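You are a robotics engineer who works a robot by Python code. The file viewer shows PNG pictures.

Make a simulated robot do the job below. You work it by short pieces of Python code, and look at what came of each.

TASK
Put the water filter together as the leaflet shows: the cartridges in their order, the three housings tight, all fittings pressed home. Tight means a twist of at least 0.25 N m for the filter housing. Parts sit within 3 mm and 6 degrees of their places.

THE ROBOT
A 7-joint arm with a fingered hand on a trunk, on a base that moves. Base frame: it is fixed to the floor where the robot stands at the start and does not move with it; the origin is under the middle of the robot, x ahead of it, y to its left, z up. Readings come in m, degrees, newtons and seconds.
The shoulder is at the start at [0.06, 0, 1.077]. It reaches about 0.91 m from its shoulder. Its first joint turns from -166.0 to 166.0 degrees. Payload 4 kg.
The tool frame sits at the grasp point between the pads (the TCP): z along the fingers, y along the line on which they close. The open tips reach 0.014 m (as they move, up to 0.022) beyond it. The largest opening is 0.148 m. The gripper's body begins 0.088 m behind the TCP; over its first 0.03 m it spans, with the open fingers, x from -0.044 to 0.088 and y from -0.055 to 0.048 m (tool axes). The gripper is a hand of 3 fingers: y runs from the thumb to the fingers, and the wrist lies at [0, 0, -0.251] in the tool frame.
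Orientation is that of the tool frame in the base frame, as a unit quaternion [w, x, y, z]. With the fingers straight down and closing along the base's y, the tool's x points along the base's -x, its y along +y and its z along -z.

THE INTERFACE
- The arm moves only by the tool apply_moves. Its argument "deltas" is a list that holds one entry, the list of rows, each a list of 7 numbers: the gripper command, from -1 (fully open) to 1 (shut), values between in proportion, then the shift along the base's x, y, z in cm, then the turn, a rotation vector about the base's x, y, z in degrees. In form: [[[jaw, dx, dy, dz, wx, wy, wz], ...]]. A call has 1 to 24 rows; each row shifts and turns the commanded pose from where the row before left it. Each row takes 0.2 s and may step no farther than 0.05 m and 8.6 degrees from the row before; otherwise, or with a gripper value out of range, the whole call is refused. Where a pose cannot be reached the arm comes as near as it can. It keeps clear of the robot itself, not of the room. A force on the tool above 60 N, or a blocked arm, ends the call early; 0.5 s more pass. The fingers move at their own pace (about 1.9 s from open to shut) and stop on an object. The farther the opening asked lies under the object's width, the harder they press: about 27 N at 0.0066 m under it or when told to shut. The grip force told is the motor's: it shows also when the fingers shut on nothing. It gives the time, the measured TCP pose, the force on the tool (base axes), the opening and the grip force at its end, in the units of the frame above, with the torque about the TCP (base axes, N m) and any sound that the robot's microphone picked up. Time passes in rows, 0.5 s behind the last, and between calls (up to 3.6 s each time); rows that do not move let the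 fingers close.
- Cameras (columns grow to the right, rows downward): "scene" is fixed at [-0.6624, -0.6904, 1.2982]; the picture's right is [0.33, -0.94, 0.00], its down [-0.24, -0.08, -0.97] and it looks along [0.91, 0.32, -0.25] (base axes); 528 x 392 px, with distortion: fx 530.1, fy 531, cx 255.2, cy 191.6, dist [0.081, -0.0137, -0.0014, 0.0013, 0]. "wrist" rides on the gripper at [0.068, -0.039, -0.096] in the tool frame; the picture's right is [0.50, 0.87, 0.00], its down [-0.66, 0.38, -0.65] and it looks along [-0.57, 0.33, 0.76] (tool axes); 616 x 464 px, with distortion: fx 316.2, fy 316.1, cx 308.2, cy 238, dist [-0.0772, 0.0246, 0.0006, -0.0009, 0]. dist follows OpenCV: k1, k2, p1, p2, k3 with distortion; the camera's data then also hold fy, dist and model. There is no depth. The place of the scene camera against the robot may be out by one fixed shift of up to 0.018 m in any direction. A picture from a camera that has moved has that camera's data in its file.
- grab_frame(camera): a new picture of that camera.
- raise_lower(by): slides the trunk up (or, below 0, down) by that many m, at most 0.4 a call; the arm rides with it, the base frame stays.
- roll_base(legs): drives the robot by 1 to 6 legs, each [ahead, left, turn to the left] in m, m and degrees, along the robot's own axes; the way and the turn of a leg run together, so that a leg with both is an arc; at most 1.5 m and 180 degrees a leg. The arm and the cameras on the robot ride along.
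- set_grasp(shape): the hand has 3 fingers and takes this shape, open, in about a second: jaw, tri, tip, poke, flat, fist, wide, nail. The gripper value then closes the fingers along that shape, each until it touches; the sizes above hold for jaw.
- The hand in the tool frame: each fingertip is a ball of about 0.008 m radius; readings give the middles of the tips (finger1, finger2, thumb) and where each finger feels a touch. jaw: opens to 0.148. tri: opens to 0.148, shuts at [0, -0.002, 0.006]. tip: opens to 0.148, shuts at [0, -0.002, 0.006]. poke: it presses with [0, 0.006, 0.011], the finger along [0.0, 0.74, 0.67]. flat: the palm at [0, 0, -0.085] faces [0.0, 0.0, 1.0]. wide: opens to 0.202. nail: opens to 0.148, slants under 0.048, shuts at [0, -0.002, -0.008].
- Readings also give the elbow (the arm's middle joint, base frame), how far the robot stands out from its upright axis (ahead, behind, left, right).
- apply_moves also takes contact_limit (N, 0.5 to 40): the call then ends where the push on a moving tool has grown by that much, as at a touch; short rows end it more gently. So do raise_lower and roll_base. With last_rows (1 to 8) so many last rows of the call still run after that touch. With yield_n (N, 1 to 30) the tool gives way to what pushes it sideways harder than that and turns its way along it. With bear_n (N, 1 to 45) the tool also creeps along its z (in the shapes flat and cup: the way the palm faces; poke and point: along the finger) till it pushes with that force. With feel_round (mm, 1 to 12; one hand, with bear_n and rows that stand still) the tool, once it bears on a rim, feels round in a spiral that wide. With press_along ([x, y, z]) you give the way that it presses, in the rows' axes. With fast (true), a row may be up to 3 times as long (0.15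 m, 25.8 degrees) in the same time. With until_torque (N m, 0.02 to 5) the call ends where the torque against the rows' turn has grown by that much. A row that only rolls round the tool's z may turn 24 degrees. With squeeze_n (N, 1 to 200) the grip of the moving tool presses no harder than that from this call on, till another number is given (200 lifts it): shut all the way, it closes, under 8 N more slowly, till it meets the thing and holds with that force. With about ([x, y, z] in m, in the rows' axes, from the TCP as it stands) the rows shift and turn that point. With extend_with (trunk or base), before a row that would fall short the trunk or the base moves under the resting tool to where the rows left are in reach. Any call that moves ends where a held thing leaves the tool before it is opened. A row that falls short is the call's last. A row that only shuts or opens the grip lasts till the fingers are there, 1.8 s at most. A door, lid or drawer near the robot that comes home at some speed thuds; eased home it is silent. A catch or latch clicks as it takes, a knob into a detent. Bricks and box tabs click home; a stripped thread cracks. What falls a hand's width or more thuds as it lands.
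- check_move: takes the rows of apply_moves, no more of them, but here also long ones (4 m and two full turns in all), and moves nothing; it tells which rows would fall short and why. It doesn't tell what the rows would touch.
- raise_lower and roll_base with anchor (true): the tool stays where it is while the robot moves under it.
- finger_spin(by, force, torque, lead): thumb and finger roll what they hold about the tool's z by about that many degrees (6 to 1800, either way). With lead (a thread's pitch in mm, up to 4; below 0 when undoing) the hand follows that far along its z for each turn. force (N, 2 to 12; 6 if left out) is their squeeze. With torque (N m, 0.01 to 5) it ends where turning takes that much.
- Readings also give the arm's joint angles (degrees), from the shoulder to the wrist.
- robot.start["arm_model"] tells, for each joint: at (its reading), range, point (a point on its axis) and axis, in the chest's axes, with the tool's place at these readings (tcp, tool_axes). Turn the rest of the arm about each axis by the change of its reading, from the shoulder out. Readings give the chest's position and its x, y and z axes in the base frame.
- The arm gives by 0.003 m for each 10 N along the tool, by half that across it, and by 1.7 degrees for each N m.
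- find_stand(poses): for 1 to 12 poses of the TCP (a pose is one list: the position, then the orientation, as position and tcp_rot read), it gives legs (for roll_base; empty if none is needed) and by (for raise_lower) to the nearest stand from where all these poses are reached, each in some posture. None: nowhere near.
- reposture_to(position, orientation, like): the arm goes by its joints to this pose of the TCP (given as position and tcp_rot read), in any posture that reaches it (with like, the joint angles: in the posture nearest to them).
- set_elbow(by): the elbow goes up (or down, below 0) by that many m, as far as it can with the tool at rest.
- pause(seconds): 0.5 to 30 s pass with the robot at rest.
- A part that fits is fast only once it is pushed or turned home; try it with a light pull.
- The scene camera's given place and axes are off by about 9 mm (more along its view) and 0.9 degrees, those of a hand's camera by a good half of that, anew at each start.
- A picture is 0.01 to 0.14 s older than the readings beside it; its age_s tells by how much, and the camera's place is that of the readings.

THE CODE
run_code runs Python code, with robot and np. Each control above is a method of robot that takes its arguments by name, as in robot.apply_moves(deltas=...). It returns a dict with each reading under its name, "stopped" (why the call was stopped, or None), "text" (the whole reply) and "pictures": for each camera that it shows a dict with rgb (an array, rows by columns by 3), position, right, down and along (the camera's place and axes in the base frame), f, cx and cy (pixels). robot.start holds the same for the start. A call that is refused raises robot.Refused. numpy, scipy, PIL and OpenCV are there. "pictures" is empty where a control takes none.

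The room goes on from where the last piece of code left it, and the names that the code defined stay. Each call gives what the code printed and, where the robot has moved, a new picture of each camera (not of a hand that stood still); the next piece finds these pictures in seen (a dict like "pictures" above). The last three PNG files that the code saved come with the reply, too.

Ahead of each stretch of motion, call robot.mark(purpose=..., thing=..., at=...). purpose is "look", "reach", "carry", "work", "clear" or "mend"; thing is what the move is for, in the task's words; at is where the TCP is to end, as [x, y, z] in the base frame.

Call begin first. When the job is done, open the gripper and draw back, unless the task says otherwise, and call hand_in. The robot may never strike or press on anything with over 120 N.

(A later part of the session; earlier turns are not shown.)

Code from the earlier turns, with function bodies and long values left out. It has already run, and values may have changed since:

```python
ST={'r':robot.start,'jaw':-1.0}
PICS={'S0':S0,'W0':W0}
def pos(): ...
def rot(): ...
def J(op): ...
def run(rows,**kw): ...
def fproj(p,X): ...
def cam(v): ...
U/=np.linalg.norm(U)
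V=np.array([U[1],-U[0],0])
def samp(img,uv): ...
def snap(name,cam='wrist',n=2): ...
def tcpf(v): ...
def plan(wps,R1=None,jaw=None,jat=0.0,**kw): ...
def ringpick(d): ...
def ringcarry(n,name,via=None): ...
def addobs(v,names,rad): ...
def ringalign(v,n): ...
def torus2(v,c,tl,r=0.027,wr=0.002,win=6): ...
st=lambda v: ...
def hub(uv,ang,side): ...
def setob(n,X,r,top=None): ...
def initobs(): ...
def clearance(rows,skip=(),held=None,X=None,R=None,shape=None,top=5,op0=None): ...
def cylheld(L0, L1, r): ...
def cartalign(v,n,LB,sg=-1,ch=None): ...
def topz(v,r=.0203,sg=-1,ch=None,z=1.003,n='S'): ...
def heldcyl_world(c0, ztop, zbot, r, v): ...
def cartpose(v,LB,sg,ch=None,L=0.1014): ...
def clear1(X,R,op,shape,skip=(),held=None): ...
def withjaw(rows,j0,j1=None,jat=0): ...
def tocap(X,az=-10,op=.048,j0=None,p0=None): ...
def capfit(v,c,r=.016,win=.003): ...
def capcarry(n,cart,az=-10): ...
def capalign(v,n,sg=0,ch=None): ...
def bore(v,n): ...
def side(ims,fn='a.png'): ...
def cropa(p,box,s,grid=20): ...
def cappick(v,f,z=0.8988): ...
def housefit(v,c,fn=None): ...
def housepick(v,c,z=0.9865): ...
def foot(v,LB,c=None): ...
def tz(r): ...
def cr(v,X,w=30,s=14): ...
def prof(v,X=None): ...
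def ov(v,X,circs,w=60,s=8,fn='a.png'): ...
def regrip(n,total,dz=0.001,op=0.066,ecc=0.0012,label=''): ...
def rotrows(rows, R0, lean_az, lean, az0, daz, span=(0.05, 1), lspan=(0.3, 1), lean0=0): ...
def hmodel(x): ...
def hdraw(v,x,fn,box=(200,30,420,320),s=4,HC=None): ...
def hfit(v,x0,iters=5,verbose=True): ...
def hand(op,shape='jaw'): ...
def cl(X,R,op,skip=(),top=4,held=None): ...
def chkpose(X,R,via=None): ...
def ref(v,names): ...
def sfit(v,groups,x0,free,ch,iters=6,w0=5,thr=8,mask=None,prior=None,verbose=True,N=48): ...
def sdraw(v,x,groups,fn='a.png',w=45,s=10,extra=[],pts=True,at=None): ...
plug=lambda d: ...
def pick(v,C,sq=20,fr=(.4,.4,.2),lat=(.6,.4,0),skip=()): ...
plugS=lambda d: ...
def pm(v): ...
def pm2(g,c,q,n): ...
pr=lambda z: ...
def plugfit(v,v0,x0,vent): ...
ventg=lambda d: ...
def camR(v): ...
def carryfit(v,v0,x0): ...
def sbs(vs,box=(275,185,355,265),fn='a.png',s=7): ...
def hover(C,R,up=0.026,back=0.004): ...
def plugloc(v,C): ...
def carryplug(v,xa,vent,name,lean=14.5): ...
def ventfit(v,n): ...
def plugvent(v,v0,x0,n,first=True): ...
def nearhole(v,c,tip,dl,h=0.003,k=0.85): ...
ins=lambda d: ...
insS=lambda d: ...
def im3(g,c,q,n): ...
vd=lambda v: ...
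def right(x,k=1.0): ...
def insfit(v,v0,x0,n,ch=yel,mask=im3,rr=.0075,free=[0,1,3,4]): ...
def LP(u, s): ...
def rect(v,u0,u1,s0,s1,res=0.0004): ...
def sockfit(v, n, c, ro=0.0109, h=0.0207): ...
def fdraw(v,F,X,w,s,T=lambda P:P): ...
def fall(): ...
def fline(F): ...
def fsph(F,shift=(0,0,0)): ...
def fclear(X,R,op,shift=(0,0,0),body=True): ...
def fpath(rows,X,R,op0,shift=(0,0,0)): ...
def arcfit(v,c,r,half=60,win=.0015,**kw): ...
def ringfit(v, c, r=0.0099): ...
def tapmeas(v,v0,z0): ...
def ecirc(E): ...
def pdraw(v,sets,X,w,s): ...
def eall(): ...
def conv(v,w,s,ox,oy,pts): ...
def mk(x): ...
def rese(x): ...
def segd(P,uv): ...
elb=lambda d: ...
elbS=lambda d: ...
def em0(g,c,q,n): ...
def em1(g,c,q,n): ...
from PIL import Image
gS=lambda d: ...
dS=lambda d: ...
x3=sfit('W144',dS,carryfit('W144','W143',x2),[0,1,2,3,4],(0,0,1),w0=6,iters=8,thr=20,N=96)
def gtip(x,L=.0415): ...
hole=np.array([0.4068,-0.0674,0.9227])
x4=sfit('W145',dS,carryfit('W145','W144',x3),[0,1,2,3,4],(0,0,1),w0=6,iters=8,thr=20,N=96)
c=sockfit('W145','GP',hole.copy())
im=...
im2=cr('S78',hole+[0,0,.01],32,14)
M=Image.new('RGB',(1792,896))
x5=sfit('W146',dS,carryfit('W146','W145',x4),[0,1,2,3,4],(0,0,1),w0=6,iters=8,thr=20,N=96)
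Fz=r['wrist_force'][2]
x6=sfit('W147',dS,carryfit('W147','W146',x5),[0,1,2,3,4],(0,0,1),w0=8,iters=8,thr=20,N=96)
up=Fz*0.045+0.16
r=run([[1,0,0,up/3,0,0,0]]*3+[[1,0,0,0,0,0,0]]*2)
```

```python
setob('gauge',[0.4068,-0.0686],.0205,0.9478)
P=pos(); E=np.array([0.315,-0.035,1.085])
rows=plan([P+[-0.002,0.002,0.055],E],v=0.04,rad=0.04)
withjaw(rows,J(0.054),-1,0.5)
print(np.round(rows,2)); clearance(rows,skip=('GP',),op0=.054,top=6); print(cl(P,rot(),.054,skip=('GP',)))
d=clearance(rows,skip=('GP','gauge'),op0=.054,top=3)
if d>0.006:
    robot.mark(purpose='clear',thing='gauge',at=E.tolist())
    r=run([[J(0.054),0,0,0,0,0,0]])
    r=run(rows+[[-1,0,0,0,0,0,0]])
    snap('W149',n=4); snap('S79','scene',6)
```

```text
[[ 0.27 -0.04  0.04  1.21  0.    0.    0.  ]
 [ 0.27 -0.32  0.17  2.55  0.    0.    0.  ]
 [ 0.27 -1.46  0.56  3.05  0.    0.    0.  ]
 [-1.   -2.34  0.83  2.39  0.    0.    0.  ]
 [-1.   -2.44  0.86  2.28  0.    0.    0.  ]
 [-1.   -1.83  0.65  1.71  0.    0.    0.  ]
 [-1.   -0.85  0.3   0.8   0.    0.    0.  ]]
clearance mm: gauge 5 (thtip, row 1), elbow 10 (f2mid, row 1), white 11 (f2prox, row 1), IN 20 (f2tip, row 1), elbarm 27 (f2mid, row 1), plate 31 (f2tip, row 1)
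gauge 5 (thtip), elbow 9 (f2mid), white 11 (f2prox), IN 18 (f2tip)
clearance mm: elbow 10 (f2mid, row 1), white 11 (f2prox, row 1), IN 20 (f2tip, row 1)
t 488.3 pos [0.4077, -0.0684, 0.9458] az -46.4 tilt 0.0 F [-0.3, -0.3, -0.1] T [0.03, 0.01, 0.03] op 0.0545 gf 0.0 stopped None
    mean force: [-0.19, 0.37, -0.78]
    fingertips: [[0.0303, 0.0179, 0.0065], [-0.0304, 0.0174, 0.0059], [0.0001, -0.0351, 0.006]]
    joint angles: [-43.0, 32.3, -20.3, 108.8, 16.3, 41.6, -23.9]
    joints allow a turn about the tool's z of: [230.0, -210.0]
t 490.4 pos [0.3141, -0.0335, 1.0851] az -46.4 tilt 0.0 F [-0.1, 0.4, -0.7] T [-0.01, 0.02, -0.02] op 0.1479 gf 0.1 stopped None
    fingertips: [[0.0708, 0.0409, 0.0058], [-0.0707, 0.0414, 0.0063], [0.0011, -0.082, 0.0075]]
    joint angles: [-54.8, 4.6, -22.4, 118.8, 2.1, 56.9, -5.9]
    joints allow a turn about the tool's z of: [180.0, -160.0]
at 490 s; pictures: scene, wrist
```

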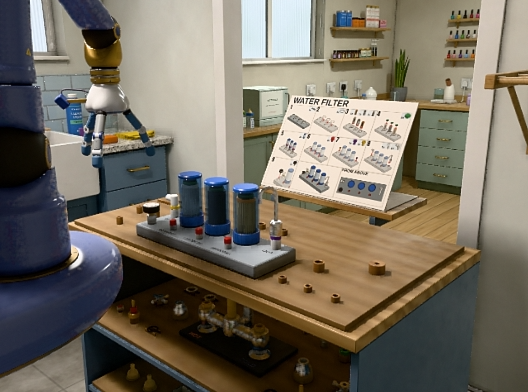

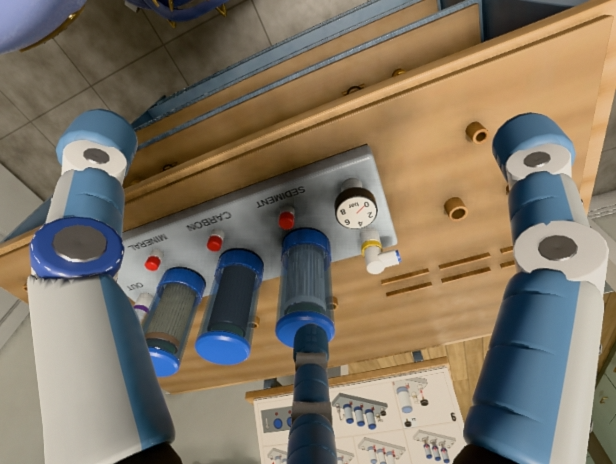

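```python
def big(v,box,s,rot180=False):
    p=PICS[v]; im=Image.fromarray(np.clip(p.get('f32',p['rgb'])*1.15,0,255).astype(np.uint8)).crop(box); im=im.resize((im.width*s,im.height*s),Image.BICUBIC); return im.rotate(180) if rot180 else im
big('S79',(105,160,315,300),8).save('f1.png')
big('W149',(115,150,425,390),5,True).save('f2.png')
xg=sfit('W149',dS,[0.4068,-0.0686,0.9475,0,0,.01825],[0,1,2,3,4],(0,0,1),w0=6,iters=8,thr=20,N=96)
# dial reading direction
p=cam('W149'); s=np.linspace(-.022,.022,440); X=xg[:3]+s[None,:,None]*(-U)+s[:,None,None]*(-V); uv=fproj(p,X)
t1=Image.fromarray(np.clip(np.stack([samp(p['f32'][...,k].astype(float),uv) for k in range(3)],-1),0,255).astype(np.uint8))
# elbow arm direction seen from above
s=np.linspace(-.04,.04,440); X=np.array([0.470,-0.0965,0.946])+s[None,:,None]*(-U)+s[:,None,None]*(-V); uv=fproj(p,X)
t2=Image.fromarray(np.clip(np.stack([samp(p['f32'][...,k].astype(float),uv) for k in range(3)],-1),0,255).astype(np.uint8))
p=cam('W146'); uv=fproj(p,X)
t3=Image.fromarray(np.clip(np.stack([samp(p['f32'][...,k].astype(float),uv) for k in range(3)],-1),0,255).astype(np.uint8))
M=Image.new('RGB',(1320,440)); M.paste(t1,(0,0)); M.paste(t2,(440,0)); M.paste(t3,(880,0)); M.save('f3.png')
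```

```text
W149 c [ 0.4081 -0.0696  0.9458] lean [-0.3  0.1] dims mm [18.25] n 96 med 0.07 sd [0.48 0.31 0.74 0.46 0.43]
at 490 s; pictures: f1.png, f2.png, f3.png
```

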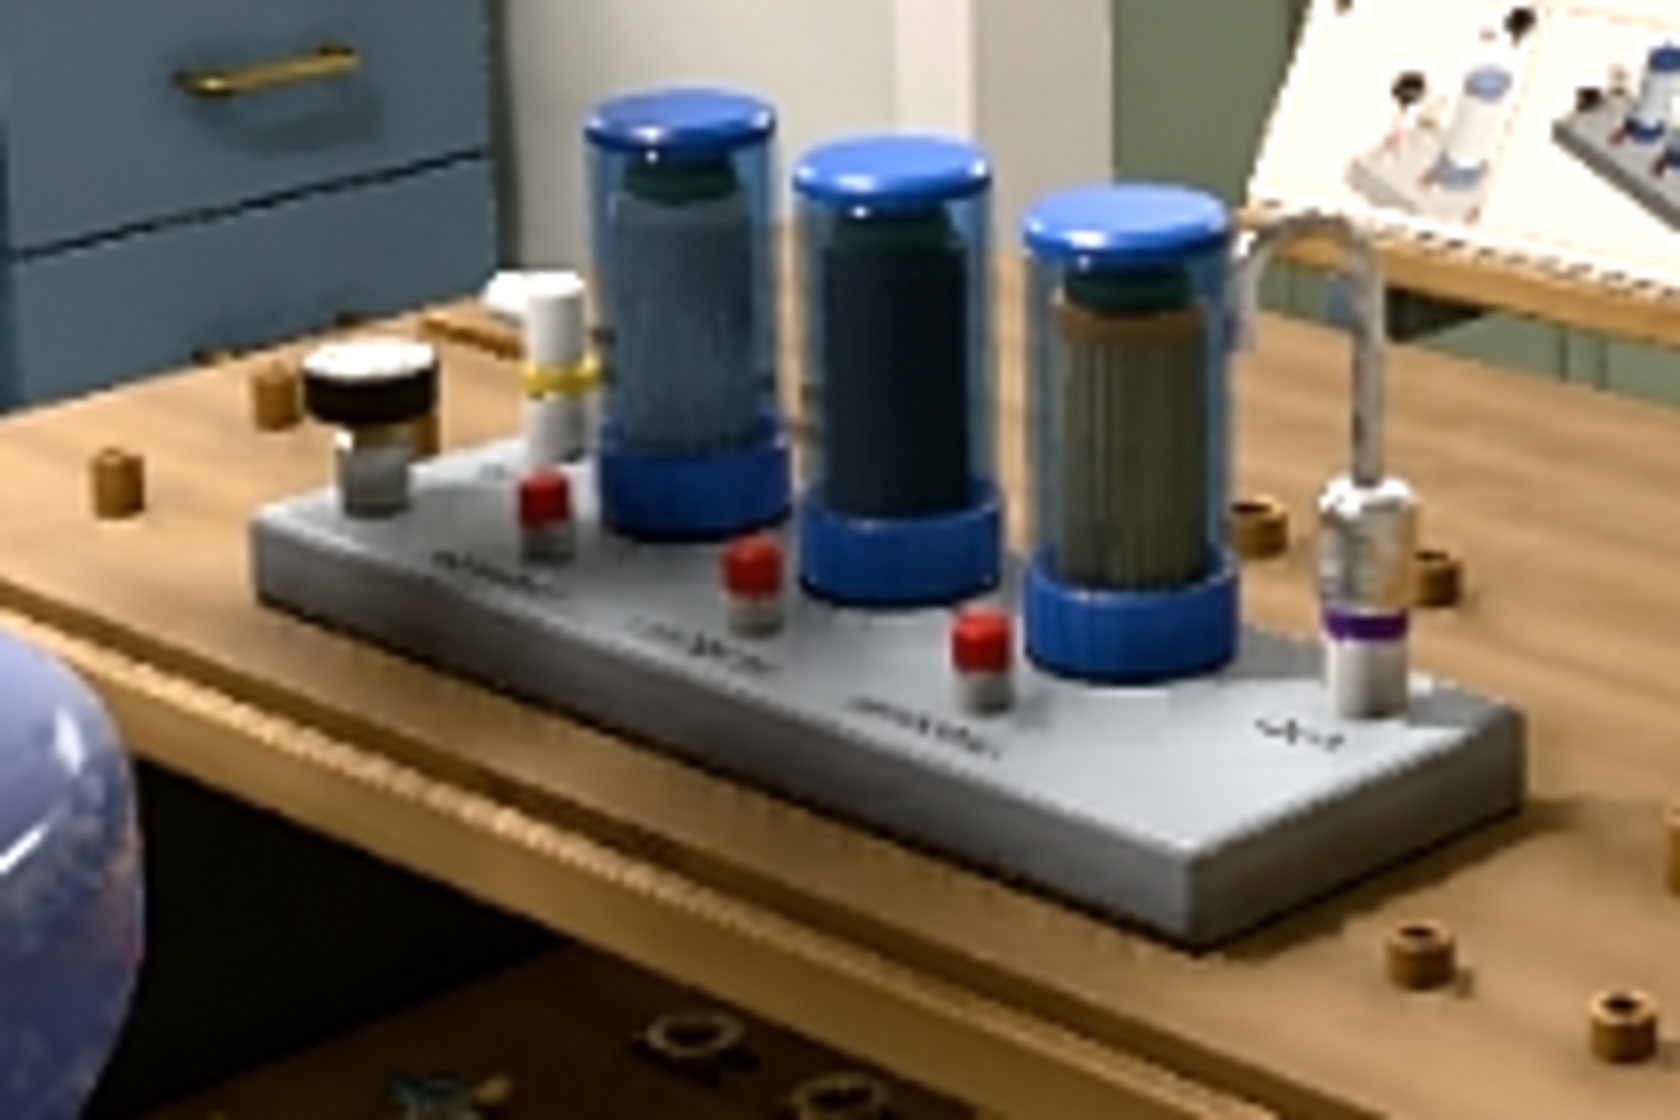

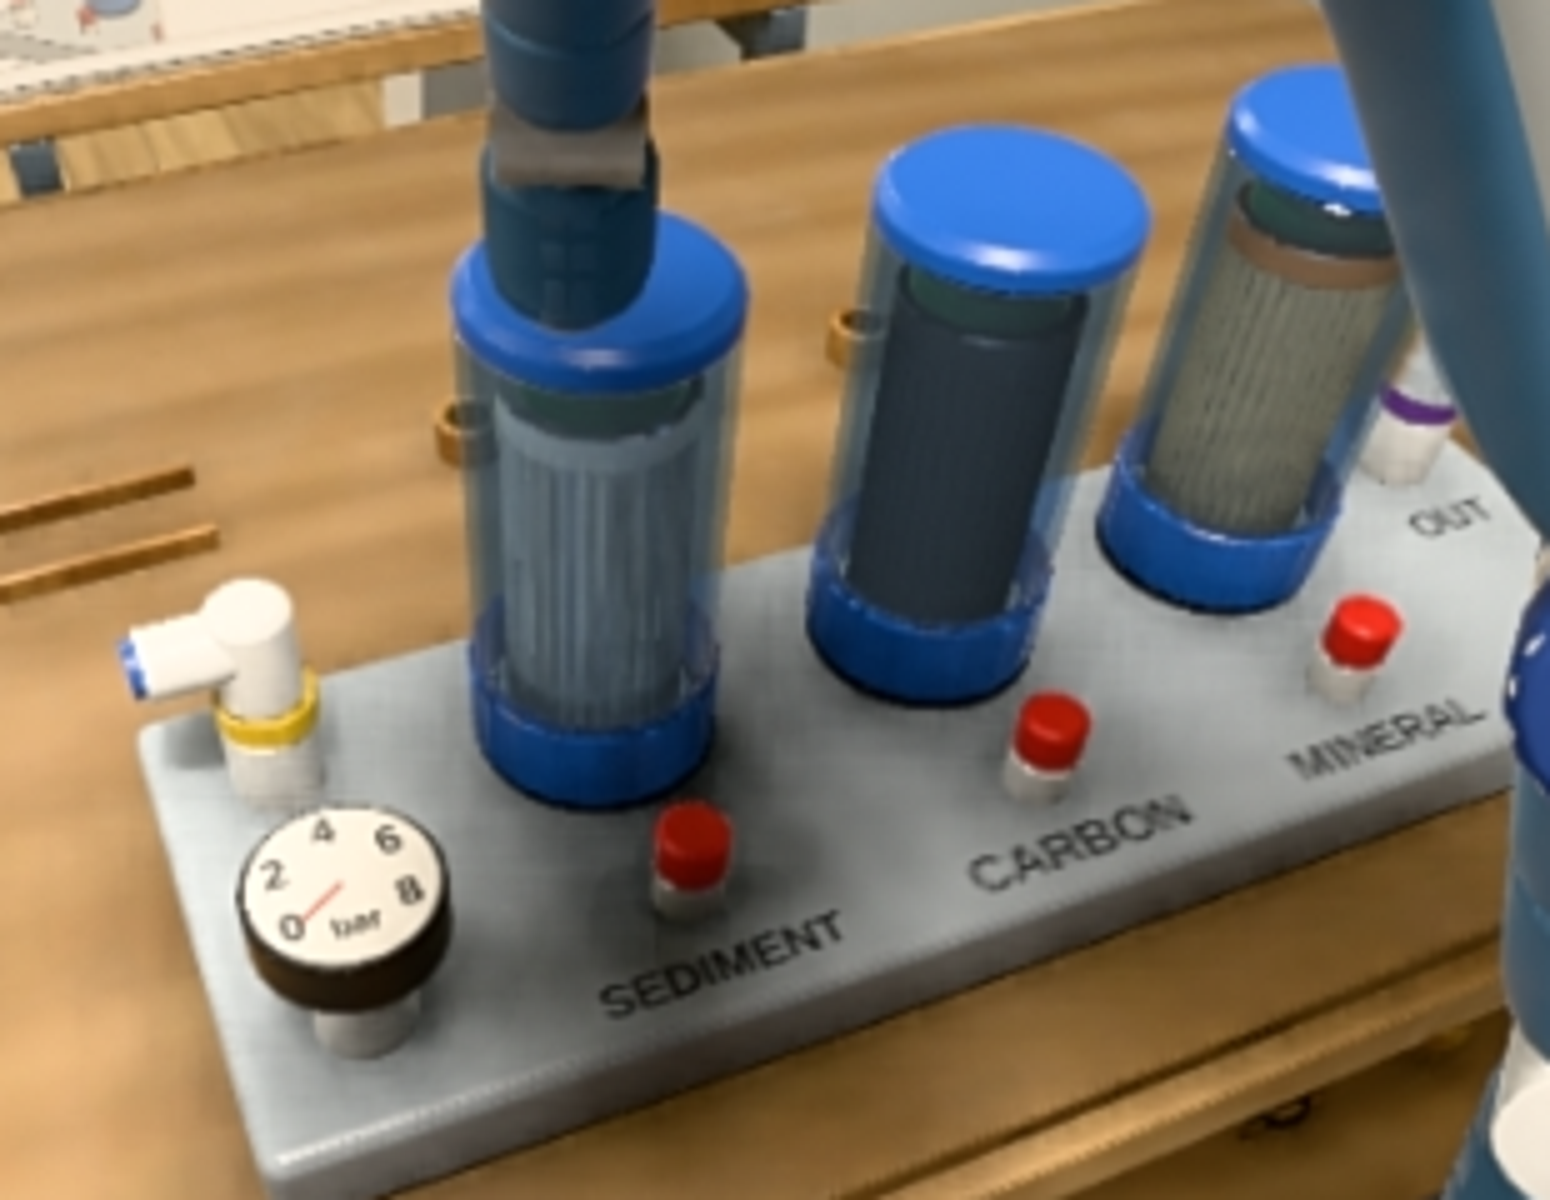

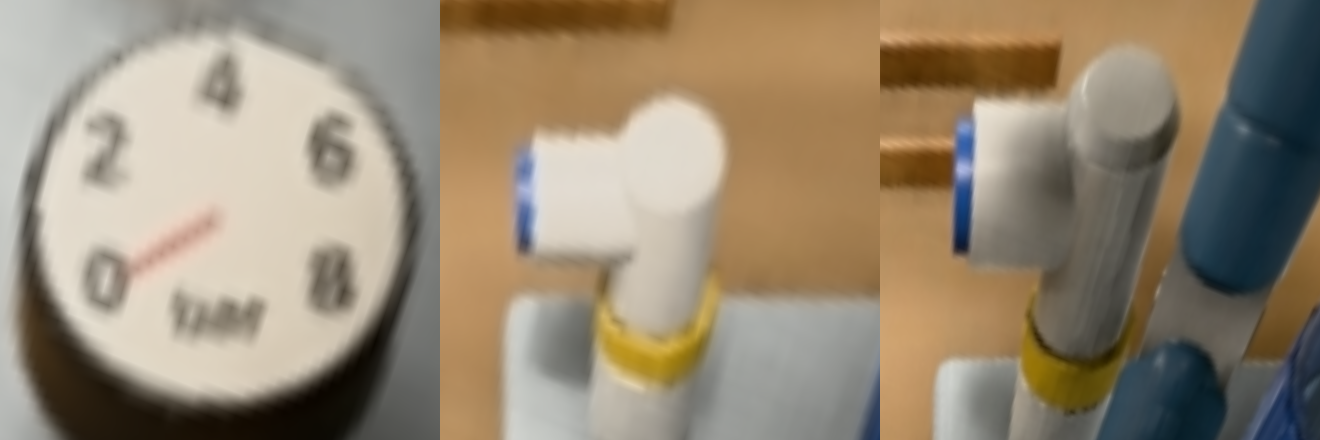

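```python
big('S79',(255,88,425,218),9).save('f1.png')
s0=robot.start['pictures']['scene']['rgb']; s1=np.clip(PICS['S79']['f32'],0,255).astype(np.uint8)
Image.fromarray(np.concatenate([s0[80:392,40:500],s1[80:392,40:500]],1)).resize((1840,624),Image.BICUBIC).save('f2.png')
```

```text
at 490 s; pictures: f1.png, f2.png
```

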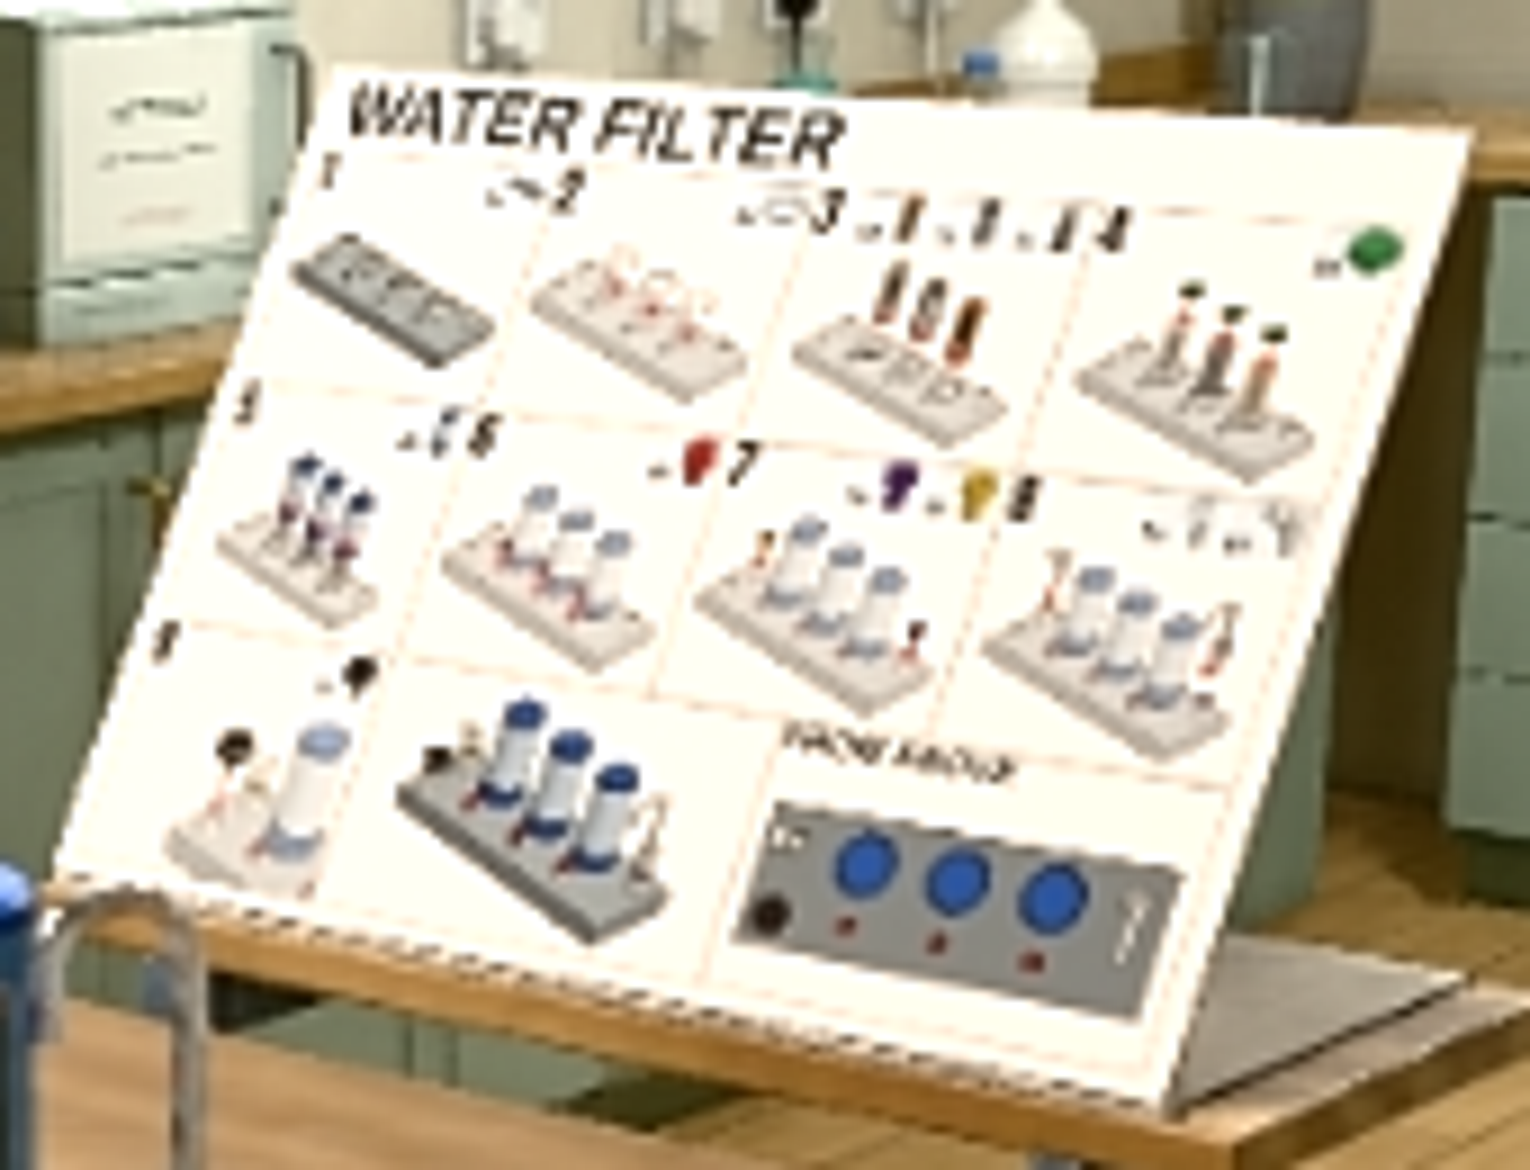

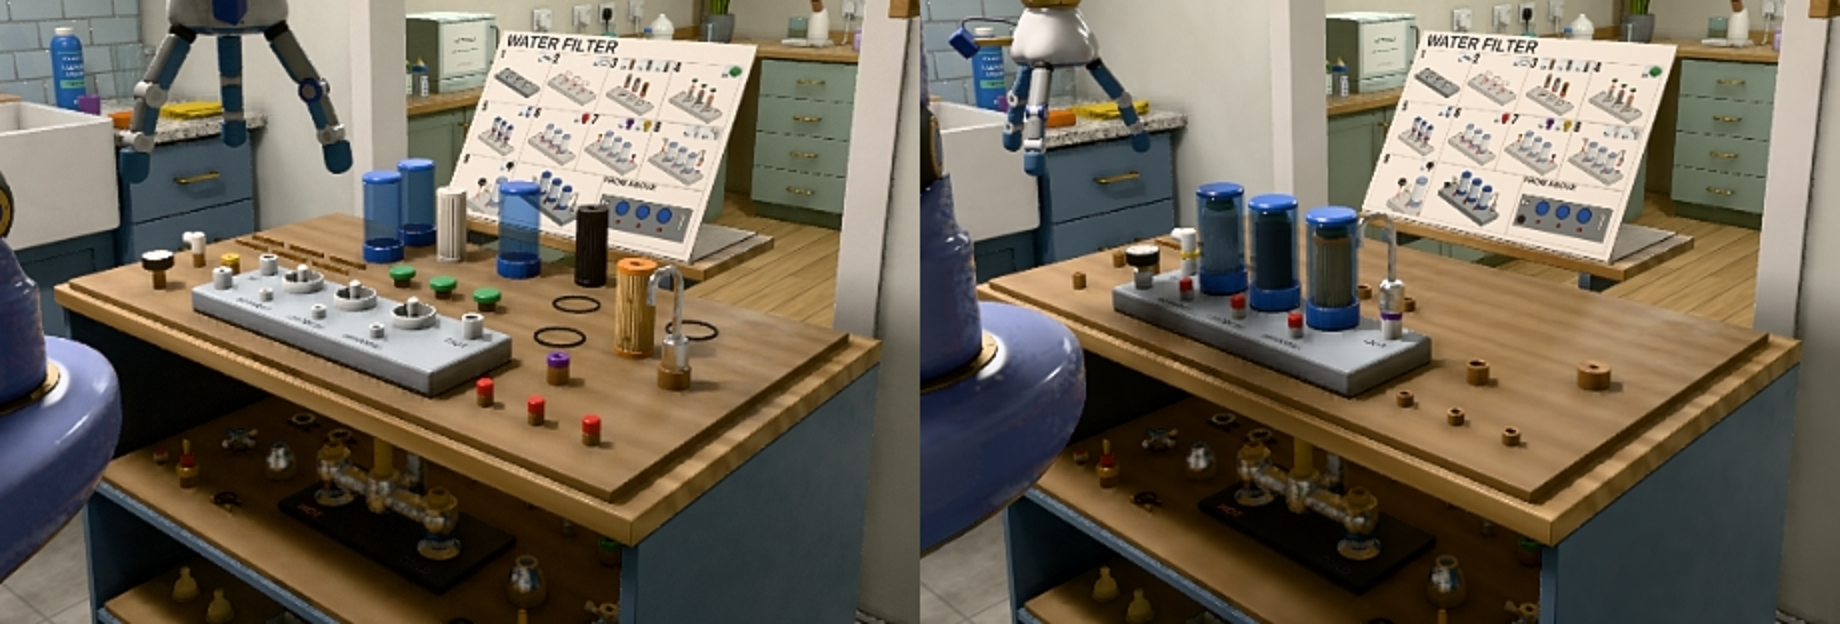

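Request:
hand_in()

```text
Handed in.
```

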